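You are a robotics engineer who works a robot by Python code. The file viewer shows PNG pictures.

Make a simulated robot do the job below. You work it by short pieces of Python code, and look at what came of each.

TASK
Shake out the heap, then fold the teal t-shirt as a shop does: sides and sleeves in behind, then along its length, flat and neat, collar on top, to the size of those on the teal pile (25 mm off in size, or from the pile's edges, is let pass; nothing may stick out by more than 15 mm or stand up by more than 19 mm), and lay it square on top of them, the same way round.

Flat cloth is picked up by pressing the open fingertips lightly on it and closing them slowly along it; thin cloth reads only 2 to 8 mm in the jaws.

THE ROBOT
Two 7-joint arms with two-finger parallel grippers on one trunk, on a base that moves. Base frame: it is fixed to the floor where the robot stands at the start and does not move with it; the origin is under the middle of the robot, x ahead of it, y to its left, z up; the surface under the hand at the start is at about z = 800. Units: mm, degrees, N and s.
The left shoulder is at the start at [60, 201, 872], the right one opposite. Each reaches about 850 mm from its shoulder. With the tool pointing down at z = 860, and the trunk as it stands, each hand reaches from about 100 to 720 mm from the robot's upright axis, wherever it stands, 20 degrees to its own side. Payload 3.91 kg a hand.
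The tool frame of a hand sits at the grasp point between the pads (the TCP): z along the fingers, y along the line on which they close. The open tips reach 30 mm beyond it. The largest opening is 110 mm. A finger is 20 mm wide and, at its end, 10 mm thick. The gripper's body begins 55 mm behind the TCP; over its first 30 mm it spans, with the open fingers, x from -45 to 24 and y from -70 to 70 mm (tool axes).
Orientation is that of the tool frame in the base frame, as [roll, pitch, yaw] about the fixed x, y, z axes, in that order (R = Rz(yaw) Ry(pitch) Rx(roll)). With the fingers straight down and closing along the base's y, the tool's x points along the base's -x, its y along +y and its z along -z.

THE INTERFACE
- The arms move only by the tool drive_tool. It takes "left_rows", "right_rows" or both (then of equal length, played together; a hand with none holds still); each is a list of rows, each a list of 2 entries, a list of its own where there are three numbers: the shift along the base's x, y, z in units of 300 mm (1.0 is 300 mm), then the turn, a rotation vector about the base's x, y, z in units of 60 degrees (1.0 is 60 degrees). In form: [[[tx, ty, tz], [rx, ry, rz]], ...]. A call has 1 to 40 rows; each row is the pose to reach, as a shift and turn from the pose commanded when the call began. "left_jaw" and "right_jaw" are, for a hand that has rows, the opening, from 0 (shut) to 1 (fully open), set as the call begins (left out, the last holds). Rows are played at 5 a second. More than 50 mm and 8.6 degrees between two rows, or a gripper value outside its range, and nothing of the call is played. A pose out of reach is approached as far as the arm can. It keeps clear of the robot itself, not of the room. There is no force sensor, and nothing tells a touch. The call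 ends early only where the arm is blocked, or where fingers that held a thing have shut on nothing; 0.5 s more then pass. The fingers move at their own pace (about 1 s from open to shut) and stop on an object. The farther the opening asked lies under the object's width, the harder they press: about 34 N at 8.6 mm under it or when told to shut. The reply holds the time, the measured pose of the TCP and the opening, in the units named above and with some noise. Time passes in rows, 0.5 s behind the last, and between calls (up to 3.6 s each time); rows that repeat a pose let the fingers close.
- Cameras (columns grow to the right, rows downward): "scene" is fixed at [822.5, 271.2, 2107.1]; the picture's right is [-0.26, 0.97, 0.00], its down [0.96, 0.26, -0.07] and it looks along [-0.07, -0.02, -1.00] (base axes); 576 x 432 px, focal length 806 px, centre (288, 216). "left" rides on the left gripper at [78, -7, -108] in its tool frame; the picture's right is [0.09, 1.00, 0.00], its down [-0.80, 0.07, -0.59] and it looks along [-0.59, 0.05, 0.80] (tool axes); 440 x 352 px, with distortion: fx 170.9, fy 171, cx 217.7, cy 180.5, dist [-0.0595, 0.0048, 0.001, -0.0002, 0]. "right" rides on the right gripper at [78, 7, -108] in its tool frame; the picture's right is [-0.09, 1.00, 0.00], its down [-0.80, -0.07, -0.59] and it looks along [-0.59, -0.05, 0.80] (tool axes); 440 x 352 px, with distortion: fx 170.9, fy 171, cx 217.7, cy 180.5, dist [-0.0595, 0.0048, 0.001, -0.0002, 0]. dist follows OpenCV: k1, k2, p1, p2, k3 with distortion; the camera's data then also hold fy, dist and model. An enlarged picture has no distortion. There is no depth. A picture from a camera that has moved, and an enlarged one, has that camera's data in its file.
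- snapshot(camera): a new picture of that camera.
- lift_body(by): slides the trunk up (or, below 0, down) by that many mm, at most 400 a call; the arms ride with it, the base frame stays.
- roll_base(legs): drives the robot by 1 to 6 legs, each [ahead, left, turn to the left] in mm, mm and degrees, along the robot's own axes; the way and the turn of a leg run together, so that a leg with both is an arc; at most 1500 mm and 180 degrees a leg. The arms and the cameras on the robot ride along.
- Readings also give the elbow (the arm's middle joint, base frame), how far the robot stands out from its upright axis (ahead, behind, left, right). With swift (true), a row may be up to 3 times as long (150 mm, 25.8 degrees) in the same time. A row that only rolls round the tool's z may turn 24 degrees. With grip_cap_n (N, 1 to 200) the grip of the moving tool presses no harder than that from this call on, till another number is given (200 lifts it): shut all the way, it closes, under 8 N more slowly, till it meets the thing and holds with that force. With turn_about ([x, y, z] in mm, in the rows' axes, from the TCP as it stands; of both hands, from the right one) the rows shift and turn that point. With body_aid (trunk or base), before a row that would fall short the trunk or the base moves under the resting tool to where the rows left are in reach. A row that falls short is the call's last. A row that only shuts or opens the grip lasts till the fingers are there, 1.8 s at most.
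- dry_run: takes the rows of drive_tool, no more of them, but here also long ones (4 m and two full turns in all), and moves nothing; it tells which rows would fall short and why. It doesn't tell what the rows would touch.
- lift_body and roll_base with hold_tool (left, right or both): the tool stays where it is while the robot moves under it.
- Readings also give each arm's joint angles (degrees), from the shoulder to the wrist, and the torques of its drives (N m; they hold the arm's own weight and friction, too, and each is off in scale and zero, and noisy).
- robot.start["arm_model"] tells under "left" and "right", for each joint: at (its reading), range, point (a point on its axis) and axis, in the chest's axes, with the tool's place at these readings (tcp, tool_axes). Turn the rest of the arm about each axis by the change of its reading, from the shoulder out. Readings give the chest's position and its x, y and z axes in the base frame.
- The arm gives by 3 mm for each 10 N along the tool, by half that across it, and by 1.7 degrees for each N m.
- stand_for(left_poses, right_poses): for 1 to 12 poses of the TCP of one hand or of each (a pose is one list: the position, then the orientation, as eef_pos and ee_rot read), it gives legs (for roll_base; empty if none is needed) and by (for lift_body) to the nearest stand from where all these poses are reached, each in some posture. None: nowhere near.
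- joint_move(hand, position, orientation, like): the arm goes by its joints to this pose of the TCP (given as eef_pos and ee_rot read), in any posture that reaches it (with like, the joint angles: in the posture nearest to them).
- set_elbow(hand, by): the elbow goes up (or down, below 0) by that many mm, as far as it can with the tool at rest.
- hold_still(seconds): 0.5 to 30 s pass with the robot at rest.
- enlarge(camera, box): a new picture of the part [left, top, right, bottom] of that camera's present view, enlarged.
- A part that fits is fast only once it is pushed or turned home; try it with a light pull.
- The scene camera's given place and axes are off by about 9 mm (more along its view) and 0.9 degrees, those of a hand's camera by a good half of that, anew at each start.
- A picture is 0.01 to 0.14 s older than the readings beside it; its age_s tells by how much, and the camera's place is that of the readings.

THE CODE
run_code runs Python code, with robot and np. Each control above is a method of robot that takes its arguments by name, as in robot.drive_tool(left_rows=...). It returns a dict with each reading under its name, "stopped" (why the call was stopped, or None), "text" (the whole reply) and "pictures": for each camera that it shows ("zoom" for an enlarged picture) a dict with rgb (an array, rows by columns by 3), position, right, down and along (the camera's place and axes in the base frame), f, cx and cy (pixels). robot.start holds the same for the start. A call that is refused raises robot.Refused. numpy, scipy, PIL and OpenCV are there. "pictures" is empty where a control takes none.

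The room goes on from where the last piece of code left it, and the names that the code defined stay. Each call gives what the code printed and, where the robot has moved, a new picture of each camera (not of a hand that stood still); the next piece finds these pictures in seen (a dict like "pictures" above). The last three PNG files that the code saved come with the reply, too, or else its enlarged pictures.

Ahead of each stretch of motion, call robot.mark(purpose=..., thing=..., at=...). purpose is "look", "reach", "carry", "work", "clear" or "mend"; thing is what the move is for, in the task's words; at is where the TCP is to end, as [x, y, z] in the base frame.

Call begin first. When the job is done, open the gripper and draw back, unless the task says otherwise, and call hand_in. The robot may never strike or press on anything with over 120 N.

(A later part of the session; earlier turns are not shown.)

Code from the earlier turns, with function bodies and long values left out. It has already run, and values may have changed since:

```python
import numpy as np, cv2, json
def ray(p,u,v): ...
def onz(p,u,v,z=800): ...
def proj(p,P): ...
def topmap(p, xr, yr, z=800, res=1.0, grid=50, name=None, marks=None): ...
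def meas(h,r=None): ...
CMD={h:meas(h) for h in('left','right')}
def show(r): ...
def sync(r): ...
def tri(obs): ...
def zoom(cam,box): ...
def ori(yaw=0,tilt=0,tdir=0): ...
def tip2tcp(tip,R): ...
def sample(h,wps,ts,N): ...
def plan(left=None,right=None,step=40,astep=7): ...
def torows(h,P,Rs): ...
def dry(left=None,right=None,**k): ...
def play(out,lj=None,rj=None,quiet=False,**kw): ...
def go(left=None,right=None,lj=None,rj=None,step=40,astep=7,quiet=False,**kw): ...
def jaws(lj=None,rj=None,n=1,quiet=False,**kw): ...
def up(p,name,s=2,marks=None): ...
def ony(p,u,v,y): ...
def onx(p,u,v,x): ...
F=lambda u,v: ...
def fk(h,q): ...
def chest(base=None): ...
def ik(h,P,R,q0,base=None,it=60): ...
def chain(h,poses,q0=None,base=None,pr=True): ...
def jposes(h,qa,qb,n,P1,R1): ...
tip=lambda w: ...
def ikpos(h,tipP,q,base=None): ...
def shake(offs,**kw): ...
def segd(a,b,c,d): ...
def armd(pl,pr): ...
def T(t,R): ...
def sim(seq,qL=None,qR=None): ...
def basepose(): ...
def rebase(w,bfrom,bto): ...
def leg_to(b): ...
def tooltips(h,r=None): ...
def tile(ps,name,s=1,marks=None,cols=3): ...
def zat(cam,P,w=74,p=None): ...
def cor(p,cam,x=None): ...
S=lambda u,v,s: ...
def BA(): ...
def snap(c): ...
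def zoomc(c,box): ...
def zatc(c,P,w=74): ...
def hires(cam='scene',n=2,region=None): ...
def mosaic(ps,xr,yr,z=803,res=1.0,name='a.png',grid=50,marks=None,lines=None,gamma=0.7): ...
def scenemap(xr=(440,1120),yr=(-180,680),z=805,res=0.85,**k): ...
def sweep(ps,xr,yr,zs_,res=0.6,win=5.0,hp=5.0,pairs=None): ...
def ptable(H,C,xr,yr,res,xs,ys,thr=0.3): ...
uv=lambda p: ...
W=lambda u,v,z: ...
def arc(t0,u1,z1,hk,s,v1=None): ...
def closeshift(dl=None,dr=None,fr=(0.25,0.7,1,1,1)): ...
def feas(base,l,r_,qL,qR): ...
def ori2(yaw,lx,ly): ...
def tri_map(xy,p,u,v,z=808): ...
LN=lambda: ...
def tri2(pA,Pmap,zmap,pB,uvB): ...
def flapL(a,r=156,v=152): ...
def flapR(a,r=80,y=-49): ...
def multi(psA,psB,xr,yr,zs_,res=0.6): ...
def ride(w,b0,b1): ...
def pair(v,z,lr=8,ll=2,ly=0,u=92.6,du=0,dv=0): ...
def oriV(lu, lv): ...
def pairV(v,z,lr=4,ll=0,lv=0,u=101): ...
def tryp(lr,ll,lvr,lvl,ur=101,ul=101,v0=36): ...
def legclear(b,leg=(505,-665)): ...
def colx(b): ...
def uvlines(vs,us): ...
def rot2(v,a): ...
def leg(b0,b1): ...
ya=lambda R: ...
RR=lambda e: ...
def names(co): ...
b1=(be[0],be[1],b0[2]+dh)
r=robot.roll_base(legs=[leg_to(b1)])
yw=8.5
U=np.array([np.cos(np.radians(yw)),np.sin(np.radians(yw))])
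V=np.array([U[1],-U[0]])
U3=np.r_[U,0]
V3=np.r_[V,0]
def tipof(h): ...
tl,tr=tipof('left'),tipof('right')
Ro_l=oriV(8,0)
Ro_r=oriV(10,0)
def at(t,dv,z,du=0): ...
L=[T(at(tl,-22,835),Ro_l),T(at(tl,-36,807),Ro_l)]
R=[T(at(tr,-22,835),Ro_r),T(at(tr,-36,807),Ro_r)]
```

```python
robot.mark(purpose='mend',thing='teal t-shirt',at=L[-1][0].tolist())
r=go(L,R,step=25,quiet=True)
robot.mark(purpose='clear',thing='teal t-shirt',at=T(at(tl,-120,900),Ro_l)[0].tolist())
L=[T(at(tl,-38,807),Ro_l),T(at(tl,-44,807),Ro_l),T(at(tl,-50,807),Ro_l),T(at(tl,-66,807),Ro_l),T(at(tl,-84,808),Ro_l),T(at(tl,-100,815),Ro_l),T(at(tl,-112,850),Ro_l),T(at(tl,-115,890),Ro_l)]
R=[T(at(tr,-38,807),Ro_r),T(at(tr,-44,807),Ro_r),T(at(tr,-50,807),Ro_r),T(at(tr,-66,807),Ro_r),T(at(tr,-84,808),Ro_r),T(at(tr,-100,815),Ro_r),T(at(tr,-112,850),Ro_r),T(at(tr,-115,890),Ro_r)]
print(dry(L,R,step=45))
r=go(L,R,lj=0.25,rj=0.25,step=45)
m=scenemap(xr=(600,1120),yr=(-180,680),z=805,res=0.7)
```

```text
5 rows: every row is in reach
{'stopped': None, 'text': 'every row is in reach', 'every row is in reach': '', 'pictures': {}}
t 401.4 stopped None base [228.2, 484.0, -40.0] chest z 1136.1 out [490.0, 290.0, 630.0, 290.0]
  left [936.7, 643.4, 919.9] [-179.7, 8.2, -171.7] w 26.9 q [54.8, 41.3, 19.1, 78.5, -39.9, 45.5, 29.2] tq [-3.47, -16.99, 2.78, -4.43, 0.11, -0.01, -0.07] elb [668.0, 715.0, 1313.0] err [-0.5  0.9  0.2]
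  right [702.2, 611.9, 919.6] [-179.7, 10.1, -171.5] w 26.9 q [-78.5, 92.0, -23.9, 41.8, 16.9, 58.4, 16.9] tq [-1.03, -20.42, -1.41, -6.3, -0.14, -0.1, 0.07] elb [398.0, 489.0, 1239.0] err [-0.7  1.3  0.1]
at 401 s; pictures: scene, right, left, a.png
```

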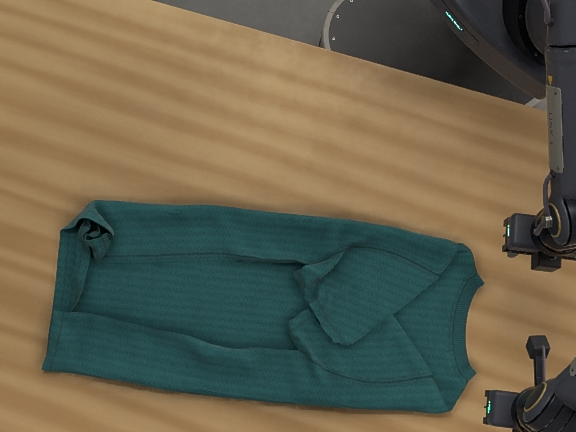

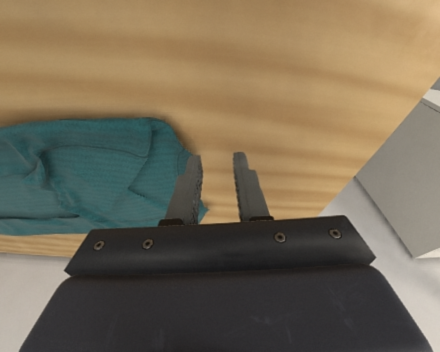

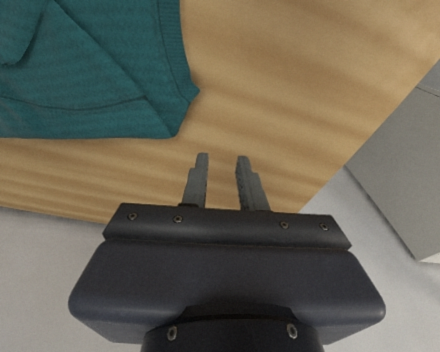

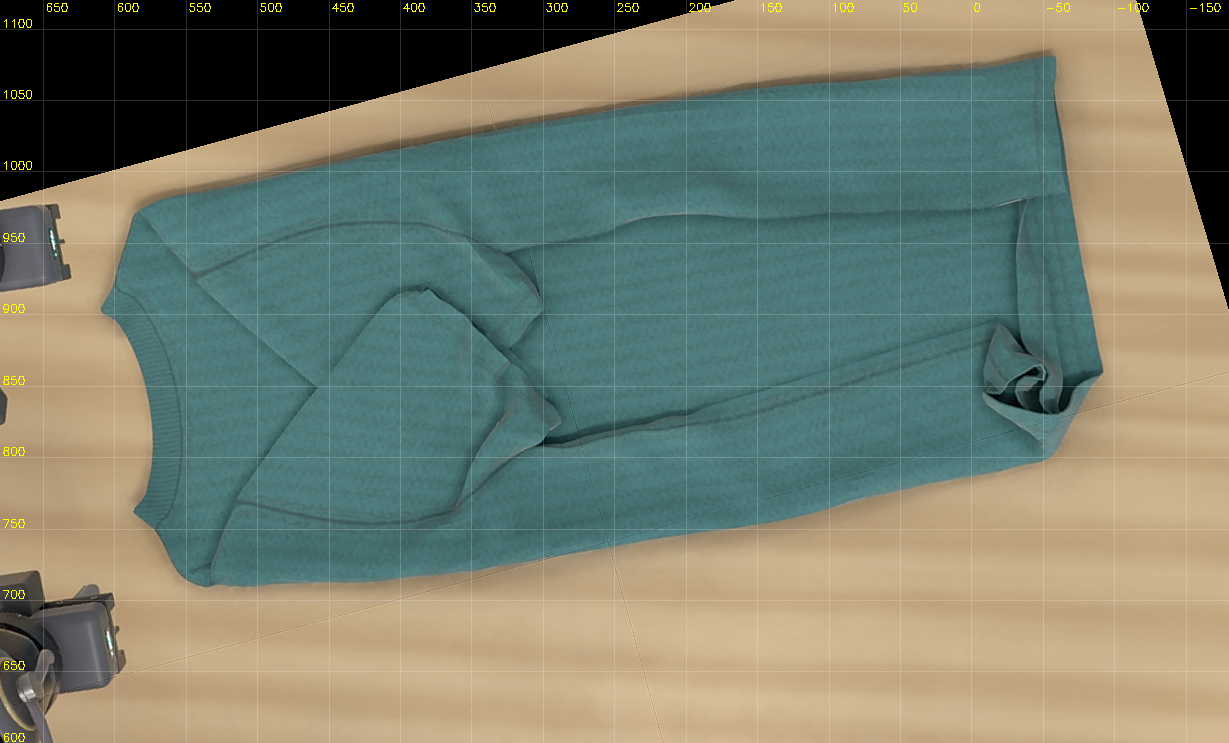

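```python
print(basepose(), CMD['left'][0], CMD['right'][0])
z1=zatc('scene',np.array([860,-40,810]),w=110); up(z1,'z1.png',1.5)
z2=zatc('scene',np.array([850,370,810]),w=170); up(z2,'z2.png',1.5)
z3=zatc('right',np.array([860,-40,810]),w=80); up(z3,'z3.png',1.5)
```

```text
[228.2 484.  -40. ] [937.23450505 642.45843953 919.70804206] [702.89688352 610.584552   919.54423259]
at 401 s; pictures: z1.png, z2.png, z3.png
```

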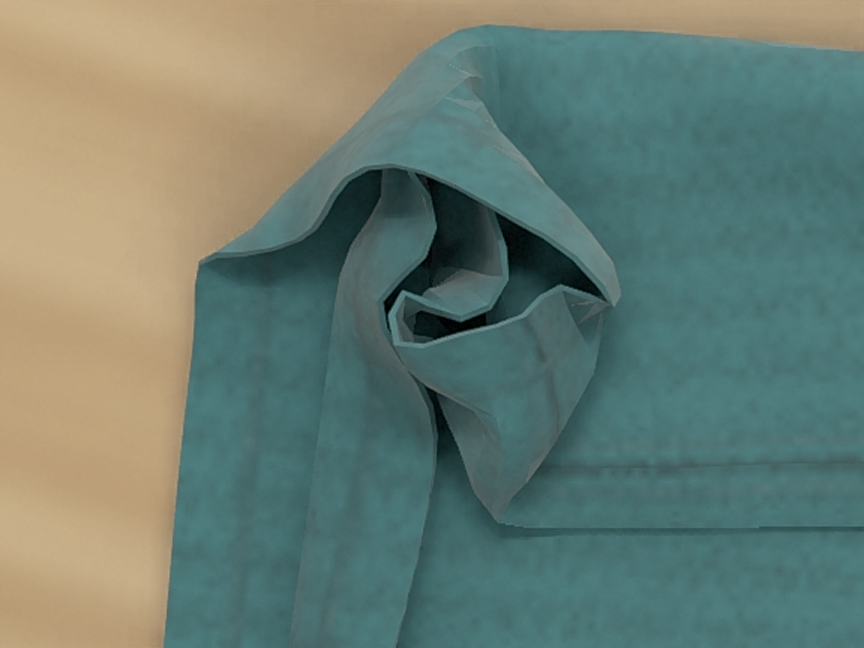

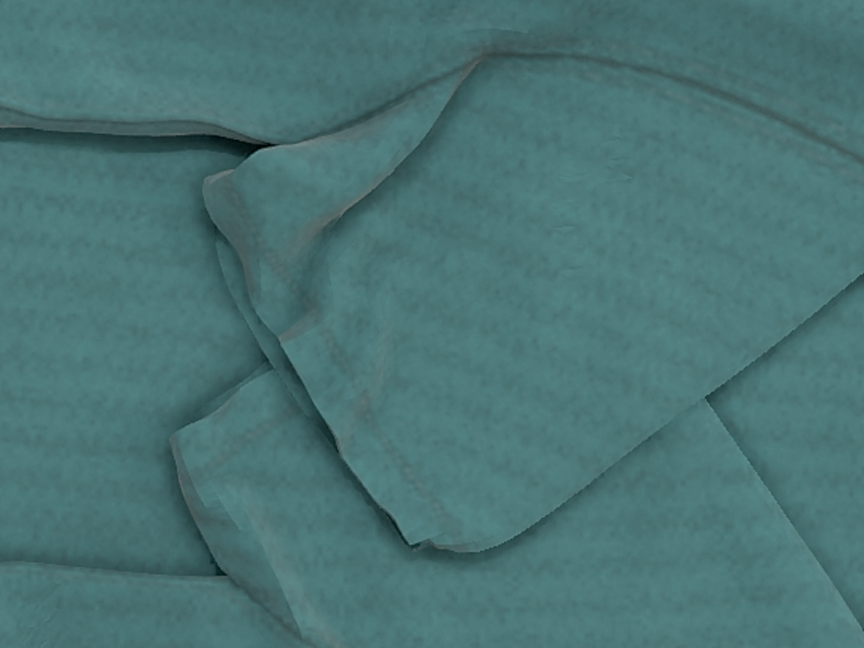

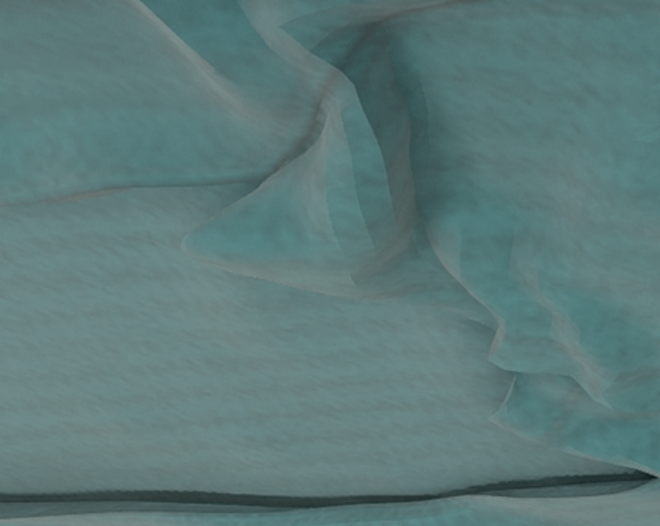

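```python
yw=9.2; O=np.array([832.5,597.5])
U=np.array([np.cos(np.radians(yw)),np.sin(np.radians(yw))]); V=np.array([U[1],-U[0]]); U3=np.r_[U,0]; V3=np.r_[V,0]
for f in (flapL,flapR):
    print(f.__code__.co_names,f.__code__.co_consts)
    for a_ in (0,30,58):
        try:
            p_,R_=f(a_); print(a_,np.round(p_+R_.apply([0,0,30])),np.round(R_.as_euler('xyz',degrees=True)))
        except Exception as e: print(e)
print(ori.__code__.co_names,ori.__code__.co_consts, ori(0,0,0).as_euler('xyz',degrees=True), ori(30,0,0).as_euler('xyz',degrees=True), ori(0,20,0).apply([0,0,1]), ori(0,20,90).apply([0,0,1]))
for b in [(262,170,0),(262,170,9),(280,170,5),(300,170,5)]: print(b,colx(b),legclear(b))
print(W(0,0,800),uv(np.array([917,380,810])))
```

```text
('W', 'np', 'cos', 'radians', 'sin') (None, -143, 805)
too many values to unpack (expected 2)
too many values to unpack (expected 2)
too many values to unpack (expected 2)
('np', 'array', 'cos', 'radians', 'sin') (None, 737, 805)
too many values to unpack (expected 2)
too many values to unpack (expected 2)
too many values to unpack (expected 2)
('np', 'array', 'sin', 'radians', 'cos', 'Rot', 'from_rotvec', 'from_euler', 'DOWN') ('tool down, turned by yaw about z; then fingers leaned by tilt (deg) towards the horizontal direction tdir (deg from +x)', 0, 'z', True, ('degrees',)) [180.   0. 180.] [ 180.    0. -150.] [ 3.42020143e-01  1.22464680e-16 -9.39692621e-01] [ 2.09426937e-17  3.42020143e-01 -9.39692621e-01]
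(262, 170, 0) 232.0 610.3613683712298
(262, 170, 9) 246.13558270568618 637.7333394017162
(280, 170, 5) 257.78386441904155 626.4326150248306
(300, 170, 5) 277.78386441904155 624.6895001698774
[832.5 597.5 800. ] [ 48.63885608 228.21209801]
at 401 s; pictures: none, as the robot has not moved
```

```python
b1=(280,175,3)
robot.mark(purpose='reach',thing='teal t-shirt',at=[900,378,920])
r=robot.roll_base(legs=[leg_to(b1)]); sync(r); show(r); print(basepose())
L=[T(np.array([903,380,885.]),ori(9,0,0))]
R=[T(np.array([850,-45,900.]),ori(60,0,0))]
d=dry(L,R)
```

```text
t 403.8 stopped None base [273.3, 164.0, 2.3] chest z 1136.2 out [490.0, 290.0, 630.0, 290.0]
  left [694.1, 762.7, 919.5] [-179.6, 8.1, -129.3] w 26.9 q [54.9, 41.3, 19.2, 78.5, -39.7, 45.5, 29.1] tq [-3.98, -17.88, 2.5, -4.08, -0.07, -0.05, 0.0] elb [447.0, 633.9, 1313.0] err [0. 0. 0.]
  right [542.1, 581.6, 919.3] [-179.7, 10.1, -129.2] w 26.9 q [-78.4, 92.2, -24.0, 41.5, 16.9, 58.5, 16.9] tq [-1.51, -20.93, -0.99, -6.05, -0.03, -0.22, 0.02] elb [400.0, 286.0, 1238.0] err [0. 0. 0.]
[273.3 164.    2.3]
18 rows: every row is in reach
at 404 s; pictures: scene, right, left
```

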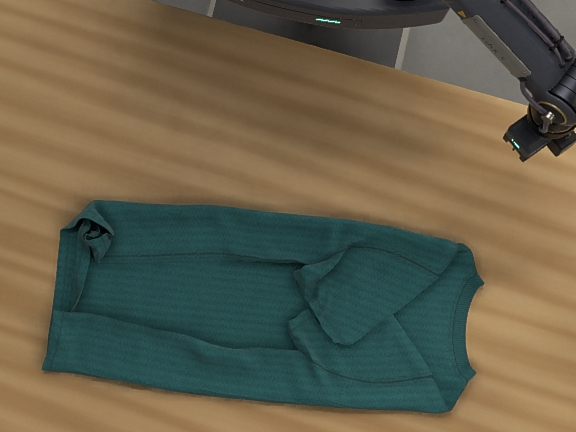

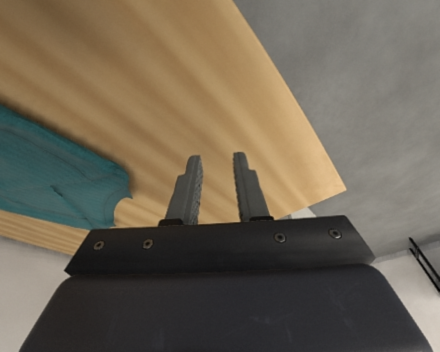

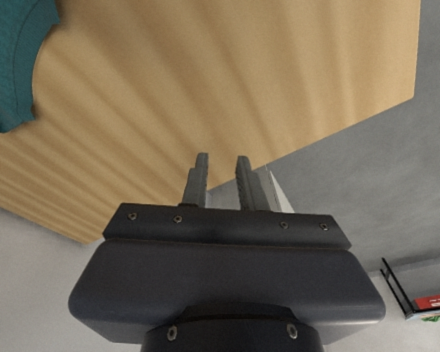

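```python
SC_curl=zatc('scene',np.array([860,-40,810]),w=110)
SC_slv=zatc('scene',np.array([880,370,810]),w=110)
robot.mark(purpose='reach',thing='teal t-shirt',at=L[-1][0].tolist())
r=go(L,R,lj=0.55,rj=0.4,step=45)
up(seen['left'],'l.png',2); 
zr=zatc('right',np.array([850,-40,815]),w=150); up(zr,'r.png',1.5)
zl=zatc('left',np.array([900,375,815]),w=170); up(zl,'l.png',1.5)
```

```text
t 408.2 stopped None base [273.2, 164.1, 2.2] chest z 1137.0 out [680.0, 290.0, 380.0, 320.0]
  left [903.5, 379.0, 915.9] [-179.9, 0.0, -171.3] w 60.0 q [10.2, 66.8, 24.8, 56.9, -47.3, 67.1, 29.2] tq [-5.96, -19.04, 3.32, -3.71, 0.12, 0.0, -0.08] elb [631.0, 480.0, 1243.0] err [ 0.5 -1.   0.9]
  right [850.6, -46.3, 930.5] [179.9, 0.2, -120.0] w 44.0 q [-10.8, 53.7, -24.4, 78.7, -0.4, 48.7, -61.5] tq [-5.45, -15.3, 0.66, -5.47, -0.08, -0.02, 0.04] elb [613.0, -42.0, 1343.0] err [ 0.6 -1.3  0.5]
at 408 s; pictures: scene, right, left, r.png, l.png
```

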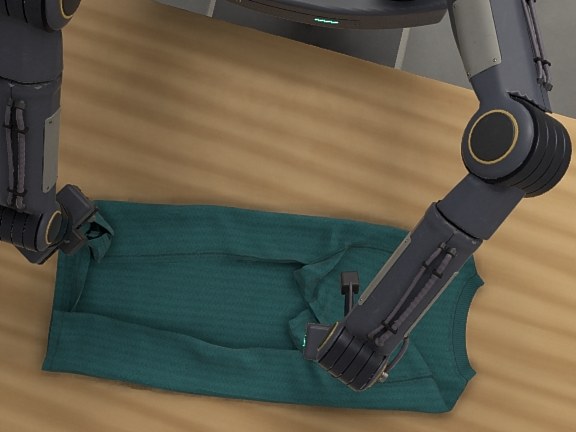

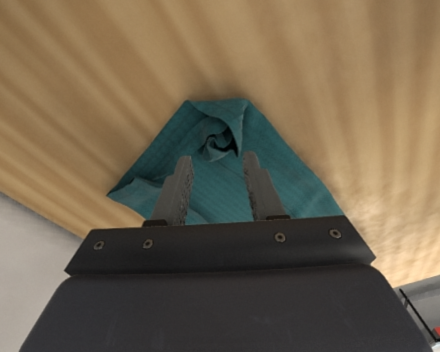

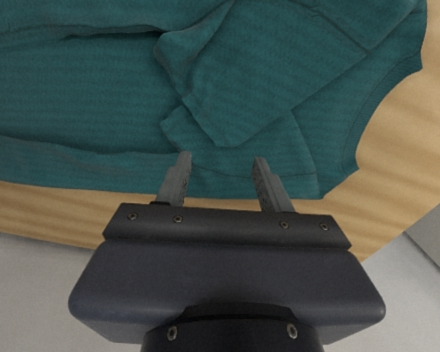

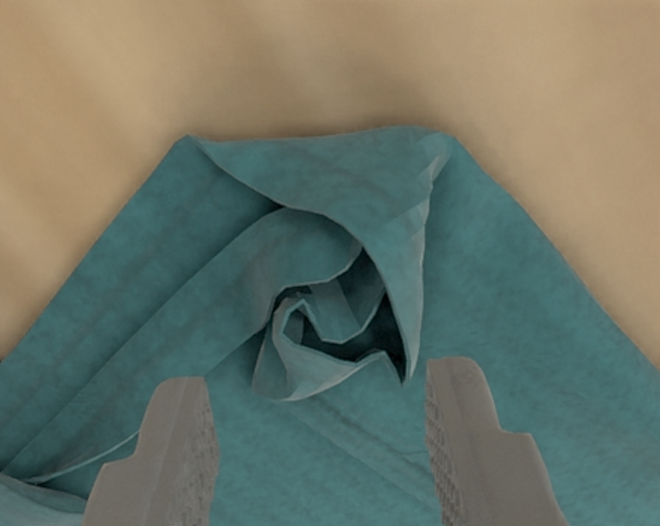

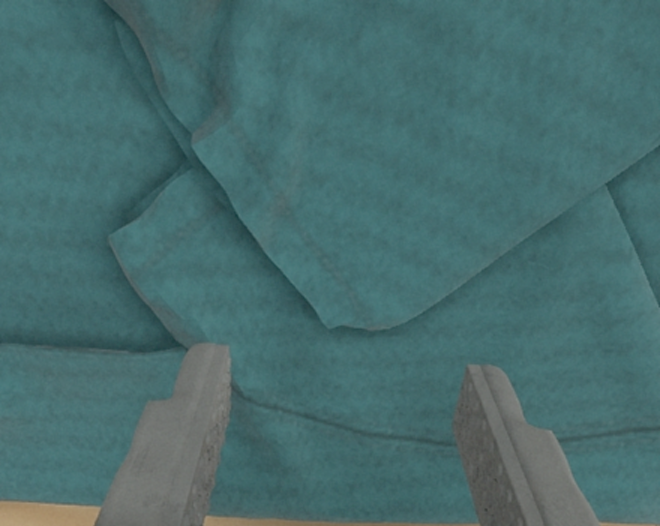

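```python
pts={'A':((200,262),(187,134)),'B':((490,27),(452,136)),'C':((617,300),(405,384)),'D':((560,288),(383,352)),'E':((398,345),(275,335)),'E2':((400,293),(283,298)),'F':((460,320),(322,340)),'G':((500,520),(283,400)),'G2':((500,520),(255,390)),'H':((505,277),(360,330)),'I':((435,225),(345,270)),'J':((380,300),(275,290)),'K':((380,165),(320,213))}
for k,(a_,b_) in pts.items():
    print(k,tri([(SC_curl,a_[0]/1.5,a_[1]/1.5),(zr,b_[0]/1.5,b_[1]/1.5)]))
up(SC_slv,'s.png',1.5)
o=multi([SC_slv],[zl],(820,960),(300,470),np.arange(800,835,1.0),res=0.5) if False else None
```

```text
A (array([861.4, -93. , 803. ]), [1.7, 1.7])
B (array([799.1, -48.9, 800.4]), [1.3, 1.3])
C (array([846.1,  -1.9, 831.1]), [1.8, 1.8])
D (array([846.6, -14.2, 828.5]), [1.5, 1.5])
E (array([866.6, -40.7, 837.9]), [2.4, 2.4])
E2 (array([858.3, -45.6, 831. ]), [4.1, 4.1])
F (array([858. , -30.5, 834.4]), [1.7, 1.7])
G (array([891.1, -13.8, 816.2]), [2.9, 2.9])
G2 (array([895.4, -17.6, 808.6]), [1.5, 1.5])
H (array([847.7, -25.1, 830.5]), [1.9, 1.9])
I (array([841.5, -42.2, 828. ]), [2.0, 2.0])
J (array([859.9, -48.9, 830.2]), [3.2, 3.2])
K (array([835.7, -57.9, 825.4]), [5.0, 5.0])
at 408 s; pictures: s.png
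```

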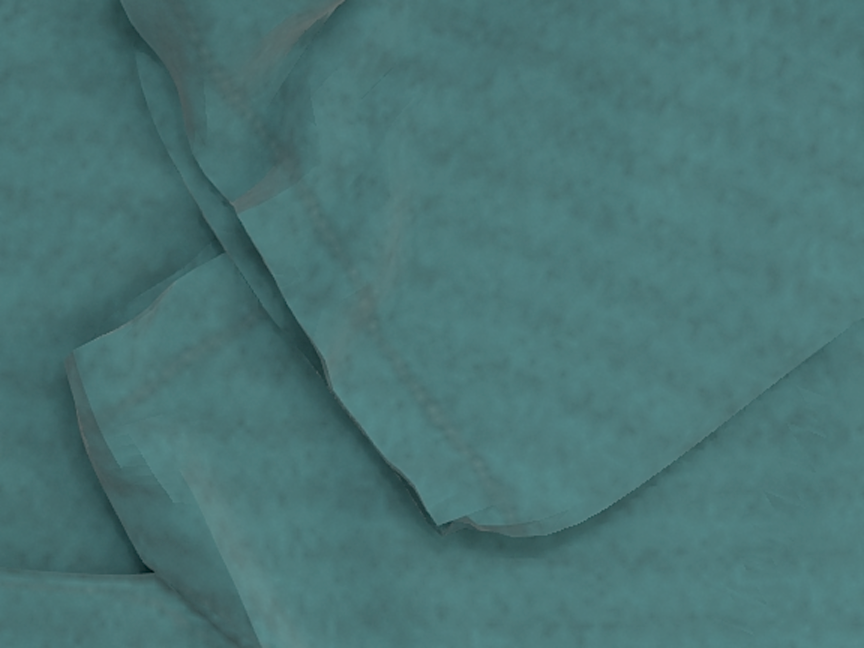

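```python
pts={'cuffcorner':((440,525),(329,327)),'cuffmid':((236,208),(194,148)),'farcuff':((72,352),(110,238)),'farunder':((150,571),(190,349)),'farhid':((225,252),(190,168))}
for k,(a_,b_) in pts.items():
    print(k,tri([(SC_slv,a_[0]/1.5,a_[1]/1.5),(zl,b_[0]/1.5,b_[1]/1.5)]))
zs_=np.arange(798,835,1.0)
o=sweep([SC_slv,zl],(850,960),(320,450),zs_,res=0.5)
print(type(o),[getattr(a_,'shape',None) for a_ in o])
```

```text
cuffcorner (array([917. , 379. , 820.9]), [1.0, 1.0])
cuffmid (array([867.3, 324.6, 827.9]), [1.3, 1.3])
farcuff (array([903.6, 300.2, 819.4]), [0.6, 0.6])
farunder (array([942.5, 328.2, 810.8]), [1.6, 1.6])
farhid (array([875.7, 324.1, 821.2]), [0.0, 0.0])
<class 'tuple'> [(220, 260), (220, 260)]
at 408 s; pictures: none, as the robot has not moved
```

```python
ptable(o[0],o[1],(850,960),(320,450),0.5,np.arange(950,855,-10),np.arange(440,325,-10))
```

```text
x\y    440   430   420   410   400   390   380   370   360   350   340   330
 950     .     .     .     .     .     .     .     .   820     .     .   805
 940     .     .     .     .     .   816     .     .   831     .     .     .
 930     .     .     .   798     .   816   814     .   810   811   813   817
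 920     .   805   807   813   816   819   821     .   811   811   814   817
 910   807   808   810   814   818   821   823   823   819   814   812   814
 900   810   810   811   813   821   824   820   822   822   822   817   816
 890   810   811   812   818   821   819   818   820   821   826   826   818
 880   810   812   818   824   820   819   820   819   822   827   826   824
 870   811   813   828   828   819   821   822   820   822   828   827   828
 860   811   830   830   827   827   828   825   824   825   829   827   825
at 408 s; pictures: none, as the robot has not moved
```

```python
R9=ori(9.2,0,0)
R=[T(W(-90,545,850),ori(20,0,0)),T(W(-88,538,822),R9),T(W(-84,570,821),R9),T(W(-78,605,820),R9),T(W(-72,640,814),R9),T(W(-66,672,812),R9),T(W(-64,680,830),R9),T(W(-62,670,870),R9)]
pl0=np.array([903,381,815.5])
L=[T(pl0+[0,0,dz],R9) for dz in (60,50,40,32,26,22,20,20)]
dry(L,R,step=25)
robot.mark(purpose='mend',thing='teal t-shirt hem corner',at=R[-1][0].tolist())
r=go(L,R,lj=0.6,rj=0.45,step=25)
zr=zatc('right',np.array([870,-55,810]),w=190); up(zr,'r.png',1.5)
zl=zatc('left',np.array([900,375,815]),w=190); up(zl,'l.png',1.5)
```

```text
16 rows: every row is in reach
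t 411.9 stopped None base [273.2, 164.1, 2.2] chest z 1135.8 out [690.0, 290.0, 370.0, 320.0]
  left [903.8, 380.5, 866.6] [-179.9, -0.1, -170.8] w 66.0 q [11.0, 71.6, 22.8, 55.5, -48.0, 62.9, 29.4] tq [-6.53, -18.38, 3.46, -3.87, 0.09, 0.07, -0.04] elb [640.0, 477.0, 1215.0] err [ 0.8 -0.5  1.1]
  right [878.9, -74.7, 900.8] [-179.9, 0.0, -170.7] w 49.0 q [-11.2, 62.5, -35.7, 69.8, 14.5, 51.2, -22.4] tq [-5.51, -16.06, -0.84, -5.75, -0.06, 0.1, 0.12] elb [638.0, -19.0, 1303.0] err [ 0.5 -0.9  0.8]
at 412 s; pictures: scene, right, left, r.png, l.png
```

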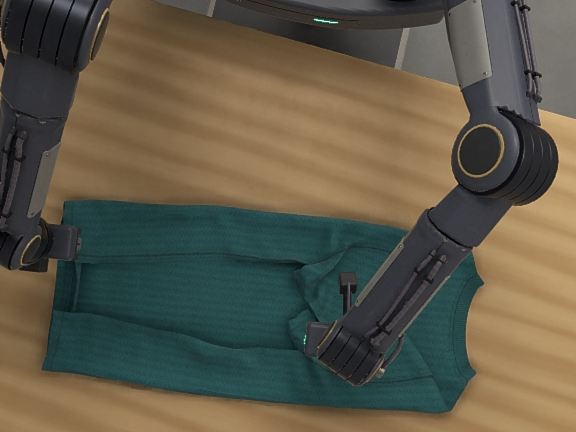

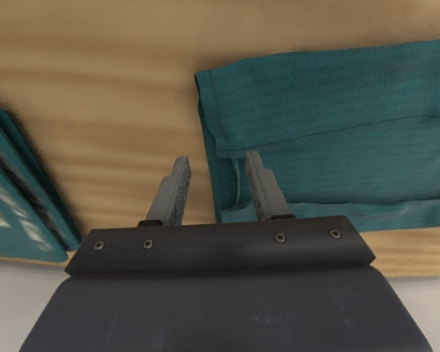

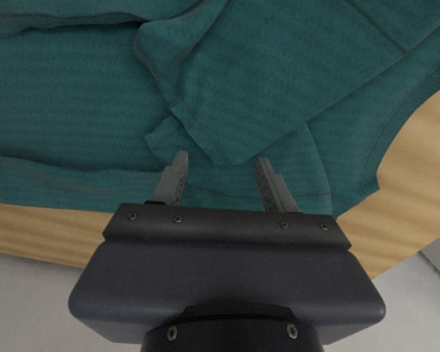

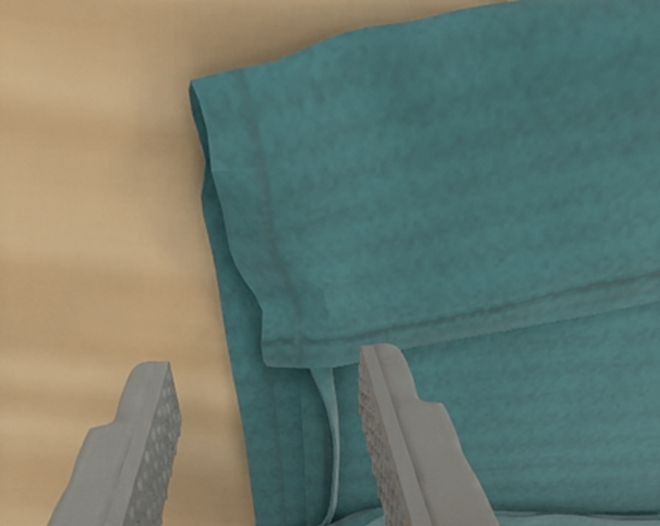

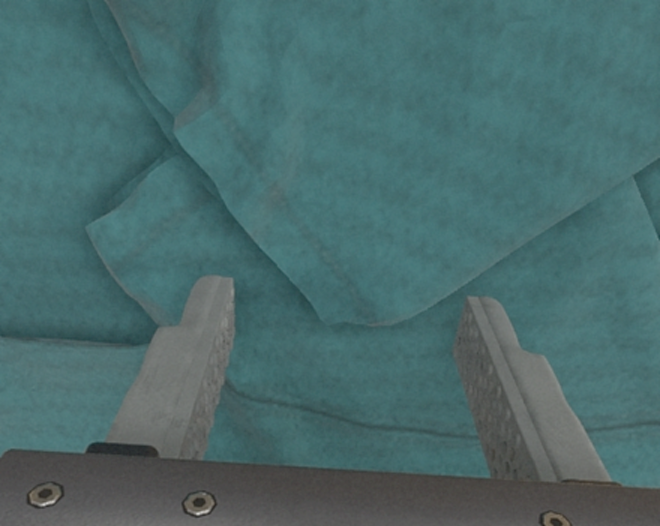

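```python
sc=zatc('scene',np.array([870,-40,810]),w=110); up(sc,'s.png',1.5)
print('corner',onz(zr,265/1.5,365/1.5,813),uv(onz(zr,265/1.5,365/1.5,813)))
print('fold',uv(onz(zr,190/1.5,82/1.5,808)),'bodyhem',uv(onz(zr,240/1.5,420/1.5,802)))
o=sweep([sc,zr],(800,960),(-100,40),np.arange(798,835,1.0),res=0.5)
ptable(o[0],o[1],(800,960),(-100,40),0.5,np.arange(930,805,-10),np.arange(20,-95,-10))
pr=snap('right')
_=mosaic([pr],(780,1180),(-460,-250),z=850,res=0.6,name='p.png')
```

```text
corner [905.17366252 -73.34736275 813.        ] [-35.51706532 673.83691157]
fold [-127.63782286  687.69899312] bodyhem [ -3.27073062 687.48228561]
x\y     20    10     0   -10   -20   -30   -40   -50   -60   -70   -80   -90
 930     .     .     .   808     .     .     .   798   821     .     .   798
 920     .     .     .   817     .   834   799   798     .     .     .   798
 910   824   805     .     .     .   821     .     .     .     .     .     .
 900   825   807   808   809     .     .   816     .   817   834   798     .
 890   808   809   810   810   832   816   819     .     .   798   798     .
 880   810   811   831   813   813   814   817   819   816     .     .     .
 870   811   812   812   813   812   811   814   817     .     .     .     .
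 860   811   812   812   812   812   811   813   814     .   834     .     .
 850   810   811   811   811   810   812   814   816     .     .     .     .
 840   810   811   812   811   811   812   814   818   821   822     .     .
 830   811   810   810   814   811   813   814   818   821   824     .   798
 820   812   812   812   813   814   813   814   816   819   825     .     .
 810   813   815   815   813   813   815     .     .     .   803     .     .
at 412 s; pictures: s.png, p.png
```

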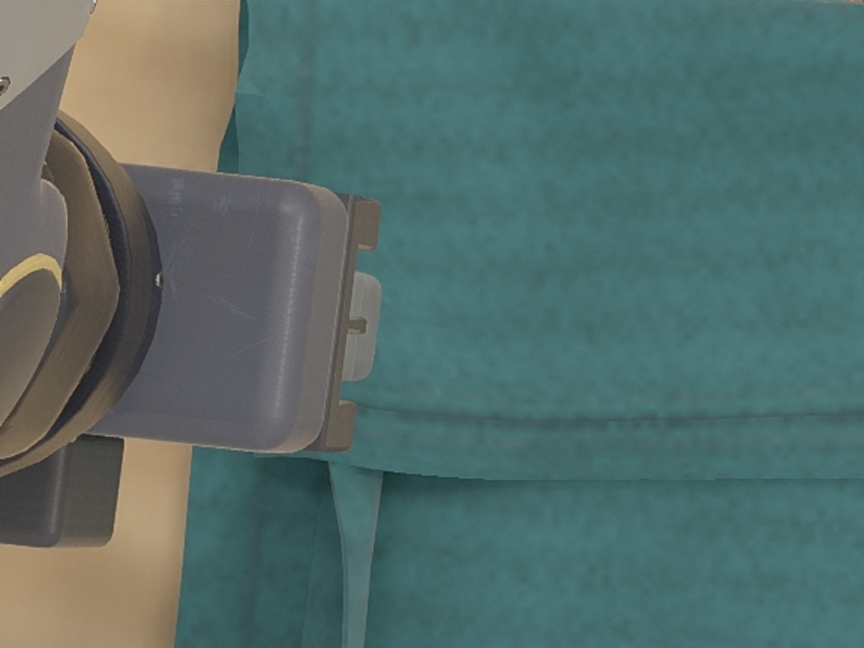

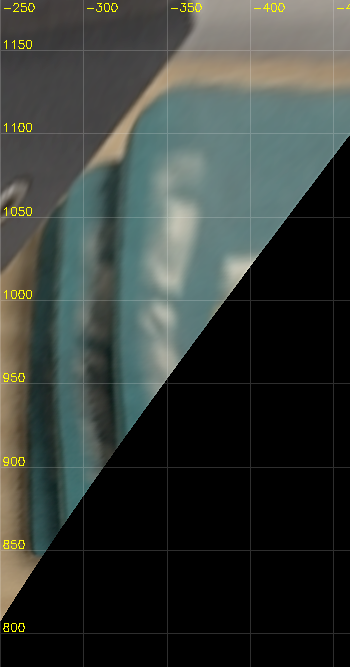

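```python
robot.mark(purpose='reach',thing='teal t-shirt near side',at=T(pl0,R9)[0].tolist())
L=[T(pl0+[0,0,15],R9),T(pl0+[0,0,5],R9),T(pl0,R9)]
R=[T(W(-52,625,845),R9),T(W(-51,607,820),R9),T(W(-51,606,808),R9)]
r=go(L,R,lj=0.6,rj=0.45,step=22,quiet=True)
r=jaws(lj=0,rj=0,n=1)
robot.mark(purpose='mend',thing='teal t-shirt near side',at=T(W(25,220,860),R9)[0].tolist())
r=go([T(W(27,221,862),R9)],[T(W(-57,608,842),R9)],step=20)
up(seen['left'],'l.png',2); up(seen['right'],'r.png',2)
```

```text
t 415.9 stopped None base [273.2, 164.1, 2.2] chest z 1135.8 out [690.0, 290.0, 370.0, 290.0]
  left [903.6, 380.4, 846.7] [-179.8, -0.1, -170.7] w 1.6 q [11.2, 73.7, 21.9, 54.6, -48.2, 61.3, 29.3] tq [-6.39, -18.95, 3.19, -3.53, 0.05, 0.03, -0.02] elb [643.0, 475.0, 1203.0] err [ 0.6 -0.6  1.2]
  right [879.2, -9.4, 838.5] [-180.0, 0.0, -170.8] w 0.0 q [-14.1, 71.6, -33.2, 67.9, 15.8, 45.5, -16.0] tq [-5.95, -17.44, -0.82, -5.21, -0.01, 0.0, 0.07] elb [654.0, 17.0, 1263.0] err [ 0.2 -0.5  0.5]
t 417.0 stopped None base [273.2, 164.1, 2.2] chest z 1136.3 out [680.0, 290.0, 380.0, 290.0]
  left [894.7, 383.5, 893.2] [-179.9, -0.1, -170.7] w 1.6 q [11.7, 67.5, 24.2, 59.6, -48.3, 64.0, 30.7] tq [-6.34, -18.08, 3.49, -4.05, 0.13, 0.12, -0.07] elb [630.0, 486.0, 1236.0] err [ 0.2 -0.2  1.2]
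  right [873.0, -12.5, 872.1] [-180.0, 0.0, -170.8] w 0.0 q [-16.0, 66.9, -33.9, 71.3, 14.8, 47.1, -16.1] tq [-5.72, -16.09, -0.63, -5.39, -0.08, 0.08, 0.1] elb [642.0, 15.0, 1290.0] err [-0.4 -0.7  0.1]
at 417 s; pictures: scene, right, left, l.png, r.png
```

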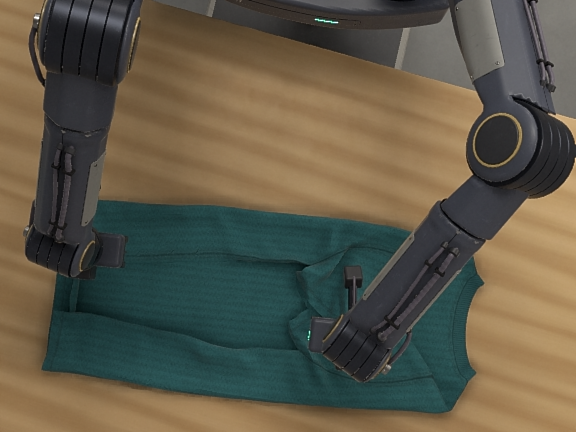

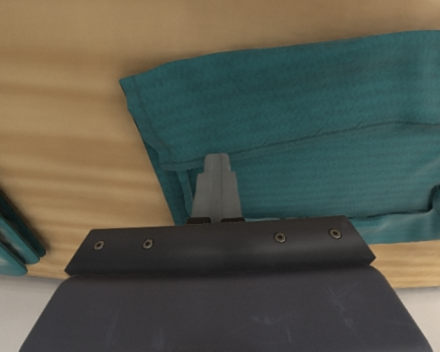

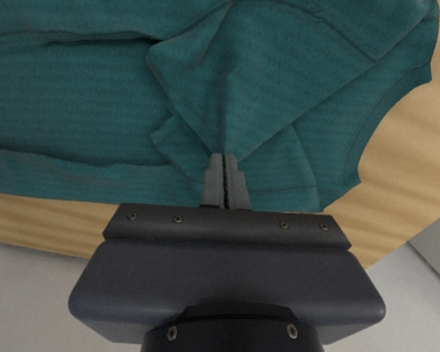

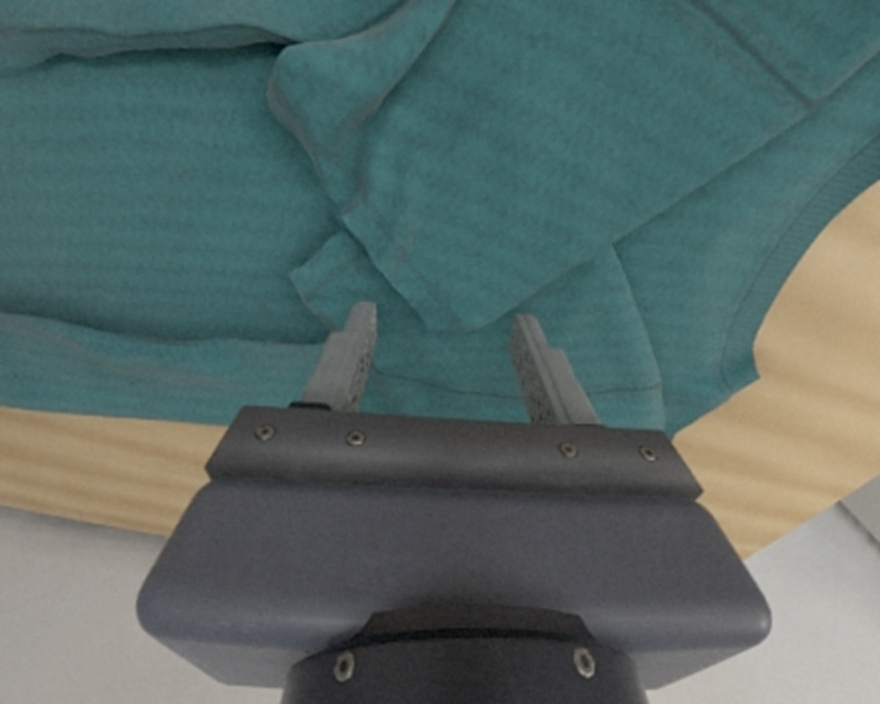

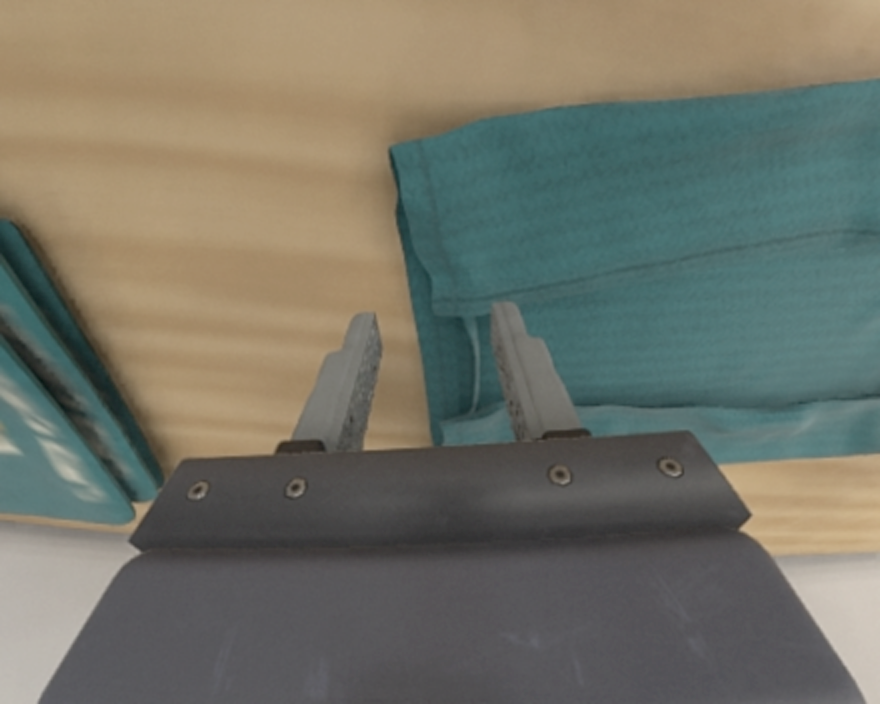

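```python
R85=ori(88,0,0)
pr=snap('right')
for px in [(160,166),(190,163),(240,147)]:
    print(np.round(uv(onz(pr,px[0],px[1],810))))
R=[T(W(-50,614,838),ori(50,0,0)),T(W(-50,618,825),R85),T(W(-50,618,806.3),R85)]
dry(None,R,astep=8)
robot.mark(purpose='mend',thing='teal t-shirt near side',at=R[-1][0].tolist())
r=go(None,R,rj=0.5,step=22,astep=8)
pr=snap('right'); up(pr,'r.png',2)
```

```text
[-41. 674.]
[-41. 640.]
[-56. 585.]
11 rows: every row is in reach
t 419.7 stopped None base [273.2, 164.1, 2.2] chest z 1136.1 out [680.0, 290.0, 380.0, 320.0]
  left [895.0, 383.2, 892.9] [-179.8, -0.1, -170.7] w 1.6 q [11.7, 67.5, 24.2, 59.6, -48.3, 64.0, 30.7] tq [-6.16, -18.54, 3.6, -3.53, 0.06, -0.04, 0.01] elb [630.0, 486.0, 1236.0] err [ 0.5 -0.5  0.9]
  right [882.2, -21.3, 836.8] [-180.0, -0.1, -92.0] w 54.7 q [-4.8, 68.2, -17.5, 66.9, -5.4, 45.2, -83.7] tq [-5.99, -17.83, 0.77, -4.86, -0.02, -0.12, 0.12] elb [658.0, -38.0, 1263.0] err [ 0.3 -0.8  0.5]
at 420 s; pictures: scene, right, r.png
```

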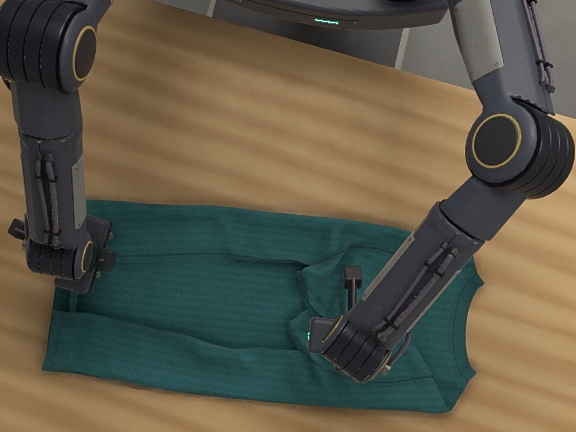

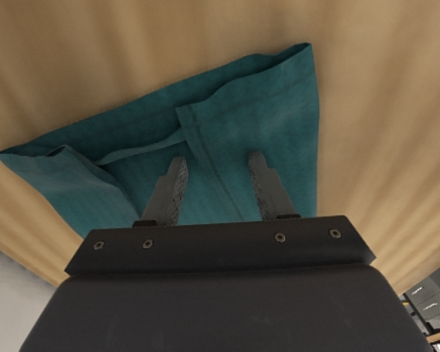

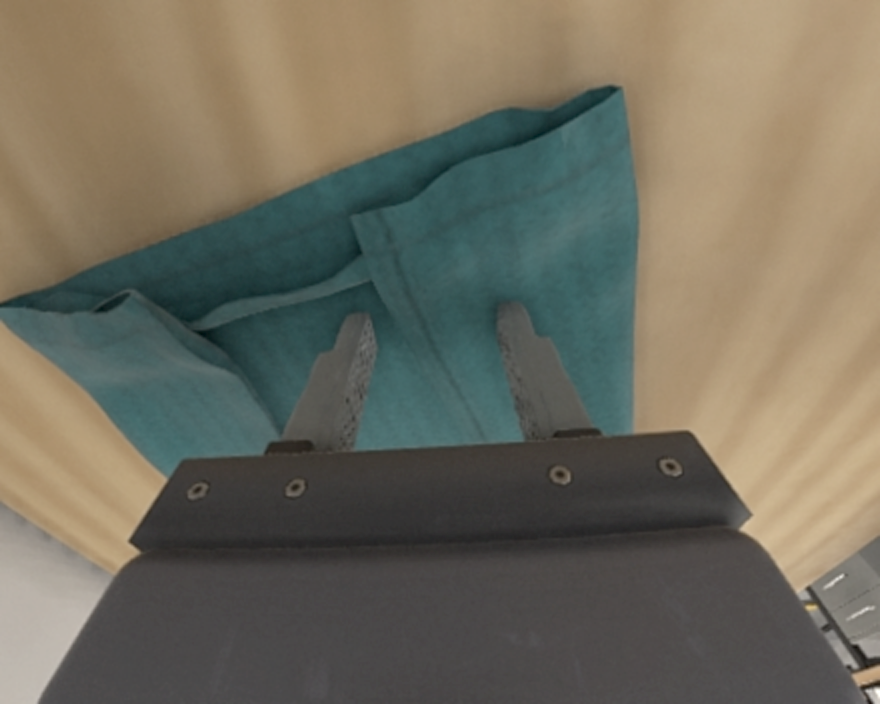

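```python
r=closeshift(None,-10*U3); show(r)
r=go(None,[T(W(-64,618,838),R85)],step=20)
pr=snap('right'); up(pr,'r.png',2)
```

```text
t 421.1 stopped None base [273.2, 164.1, 2.2] chest z 1136.1 out [680.0, 290.0, 380.0, 320.0]
  left [894.9, 383.3, 892.9] [-179.8, -0.1, -170.7] w 1.6 q [11.7, 67.5, 24.2, 59.6, -48.3, 64.0, 30.7] tq [-6.24, -18.13, 3.57, -3.91, 0.09, 0.03, -0.04] elb [630.0, 486.0, 1236.0] err [ 0.4 -0.4  0.9]
  right [872.3, -23.1, 836.8] [179.7, -0.1, -92.0] w 3.4 q [-5.0, 67.1, -17.6, 69.7, -5.7, 43.8, -83.7] tq [-5.26, -17.47, 0.65, -5.38, -0.12, -0.07, 0.07] elb [655.0, -39.0, 1269.0] err [ 0.2 -1.   0.5]
t 421.1 stopped None base [273.2, 164.1, 2.2] chest z 1136.1 out [680.0, 290.0, 380.0, 320.0]
  left [894.9, 383.3, 892.9] [-179.8, -0.1, -170.7] w 1.6 q [11.7, 67.5, 24.2, 59.6, -48.3, 64.0, 30.7] tq [-6.24, -18.13, 3.57, -3.91, 0.09, 0.03, -0.04] elb [630.0, 486.0, 1236.0] err [ 0.4 -0.4  0.9]
  right [872.3, -23.1, 836.8] [179.7, -0.1, -92.0] w 3.4 q [-5.0, 67.1, -17.6, 69.7, -5.7, 43.8, -83.7] tq [-5.26, -17.47, 0.65, -5.38, -0.12, -0.07, 0.07] elb [655.0, -39.0, 1269.0] err [ 0.2 -1.   0.5]
t 421.9 stopped None base [273.2, 164.1, 2.2] chest z 1136.1 out [680.0, 290.0, 380.0, 320.0]
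  left [894.8, 383.3, 892.9] [-179.8, -0.1, -170.7] w 1.6 q [11.7, 67.5, 24.2, 59.6, -48.3, 64.0, 30.7] tq [-6.19, -18.13, 3.58, -3.86, 0.07, 0.03, -0.06] elb [630.0, 486.0, 1236.0] err [ 0.3 -0.4  0.9]
  right [868.6, -23.2, 868.0] [179.8, -0.1, -92.0] w 3.4 q [-6.4, 62.8, -17.7, 72.2, -6.1, 45.7, -83.3] tq [-5.86, -16.9, 0.72, -5.07, -0.11, 0.03, 0.08] elb [644.0, -42.0, 1293.0] err [ 0.5 -0.4  0. ]
at 422 s; pictures: scene, right, r.png
```

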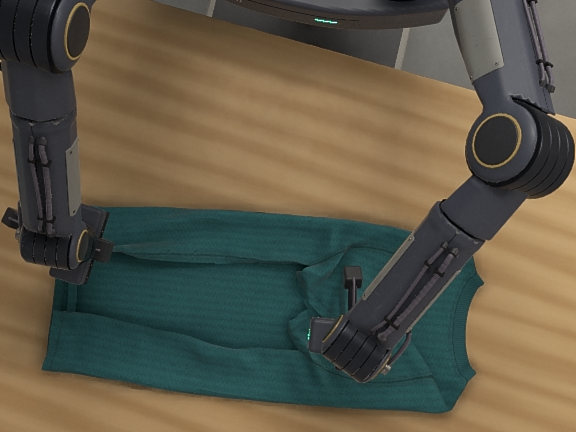

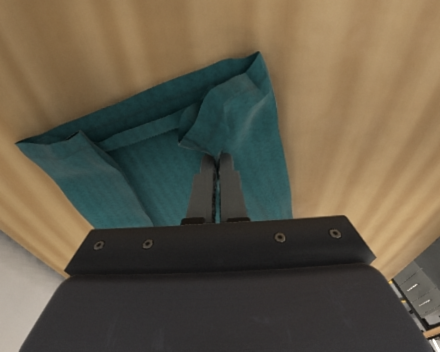

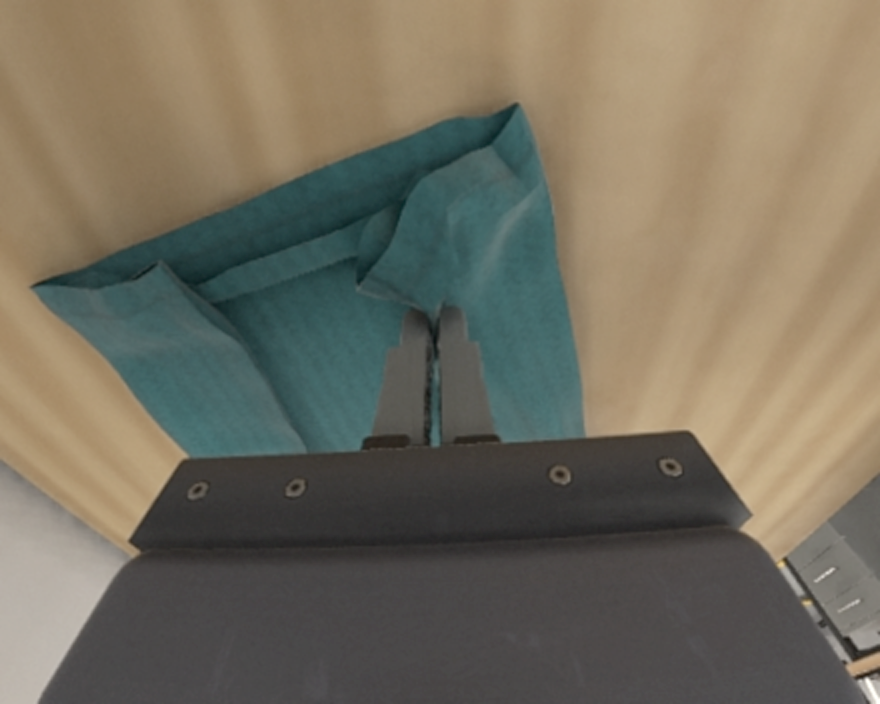

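```python
L=[];R=[]
for a_ in (35,55,75,95,115,135,150,163,173):
    s=np.sin(np.radians(a_)); c_=np.cos(np.radians(a_)); f=a_/180
    L.append(T(W(-146+(178+14*f)*c_,222-40*f,808+165*s),R9))
    R.append(T(W(-134+(70+2*f)*c_,620,808+56*s),R85))
d=dry(L,R)
robot.mark(purpose='mend',thing='teal t-shirt near side',at=L[-1][0].tolist())
if 'every row' in d['text']:
    r=go(L,R,step=32)
    m=scenemap(xr=(460,1120),yr=(-180,680),z=805,res=0.75)
```

```text
12 rows: left hand would fall short: row 12 (row 12: the arm would meet the robot's body; short by 7.0 mm and 0.0 degrees; the last pose is in reach with the trunk moved by -50.0 mm; with body_aid the robot looks for a place from which the rows are in reach)
at 422 s; pictures: scene
```

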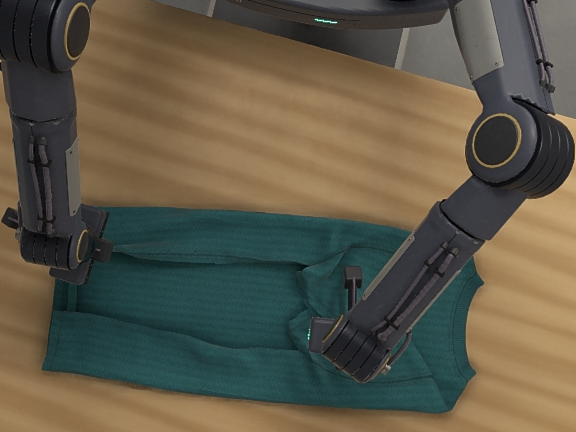

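```python
def openpath(lean,dyaw,end=(192,182)):
    L=[];R=[]
    for a_ in (35,55,75,95,115,135,150,163,173,180):
        s=np.sin(np.radians(a_)); c_=np.cos(np.radians(a_)); f=a_/180
        L.append(T(W(-146+(178+(end[0]-178)*f)*c_,222+(end[1]-222)*f,806+167*s),ori(9.2+dyaw*f,lean*f*f,189.2)))
        R.append(T(W(-134+(70+2*f)*c_,620,806+58*s),R85))
    return L,R
for lean,dy in [(10,0),(15,0),(20,0),(10,-15),(15,-15),(10,20)]:
    L,R=openpath(lean,dy); print(lean,dy); d=dry(L,R,step=32)
```

```text
10 0
16 rows: every row is in reach
15 0
16 rows: every row is in reach
20 0
16 rows: every row is in reach
10 -15
16 rows: every row is in reach
15 -15
16 rows: every row is in reach
10 20
16 rows: every row is in reach
at 422 s; pictures: scene
```

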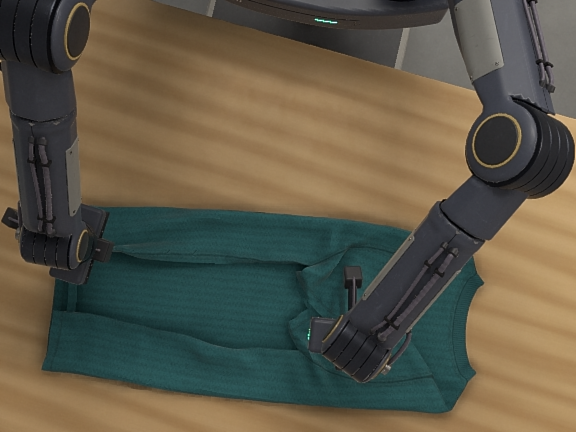

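```python
L,R=openpath(15,0)
L=L[:-1];R=R[:-1]
robot.mark(purpose='mend',thing='teal t-shirt near side',at=L[-1][0].tolist())
r=go(L,R,step=32)
m=scenemap(xr=(460,1120),yr=(-180,680),z=805,res=0.75)
```

```text
t 426.0 stopped None base [273.2, 164.1, 2.2] chest z 1136.2 out [500.0, 290.0, 410.0, 340.0]
  left [537.4, 362.6, 856.3] [-180.0, -13.8, -170.8] w 1.6 q [14.9, 47.3, 12.0, 131.7, -64.8, 31.3, 67.9] tq [-3.85, -10.66, 1.68, -0.1, 0.16, 0.08, 0.0] elb [563.0, 519.0, 1330.0] err [ 0.2 -1.1  0.8]
  right [729.1, -48.7, 843.5] [179.8, 0.0, -92.0] w 3.4 q [-7.3, 52.9, -21.0, 105.7, -9.1, 21.7, -82.9] tq [-3.7, -12.83, 0.62, -2.89, -0.12, 0.08, 0.05] elb [613.0, -59.0, 1340.0] err [ 0.2 -1.3  0.4]
at 426 s; pictures: scene, right, left, a.png
```

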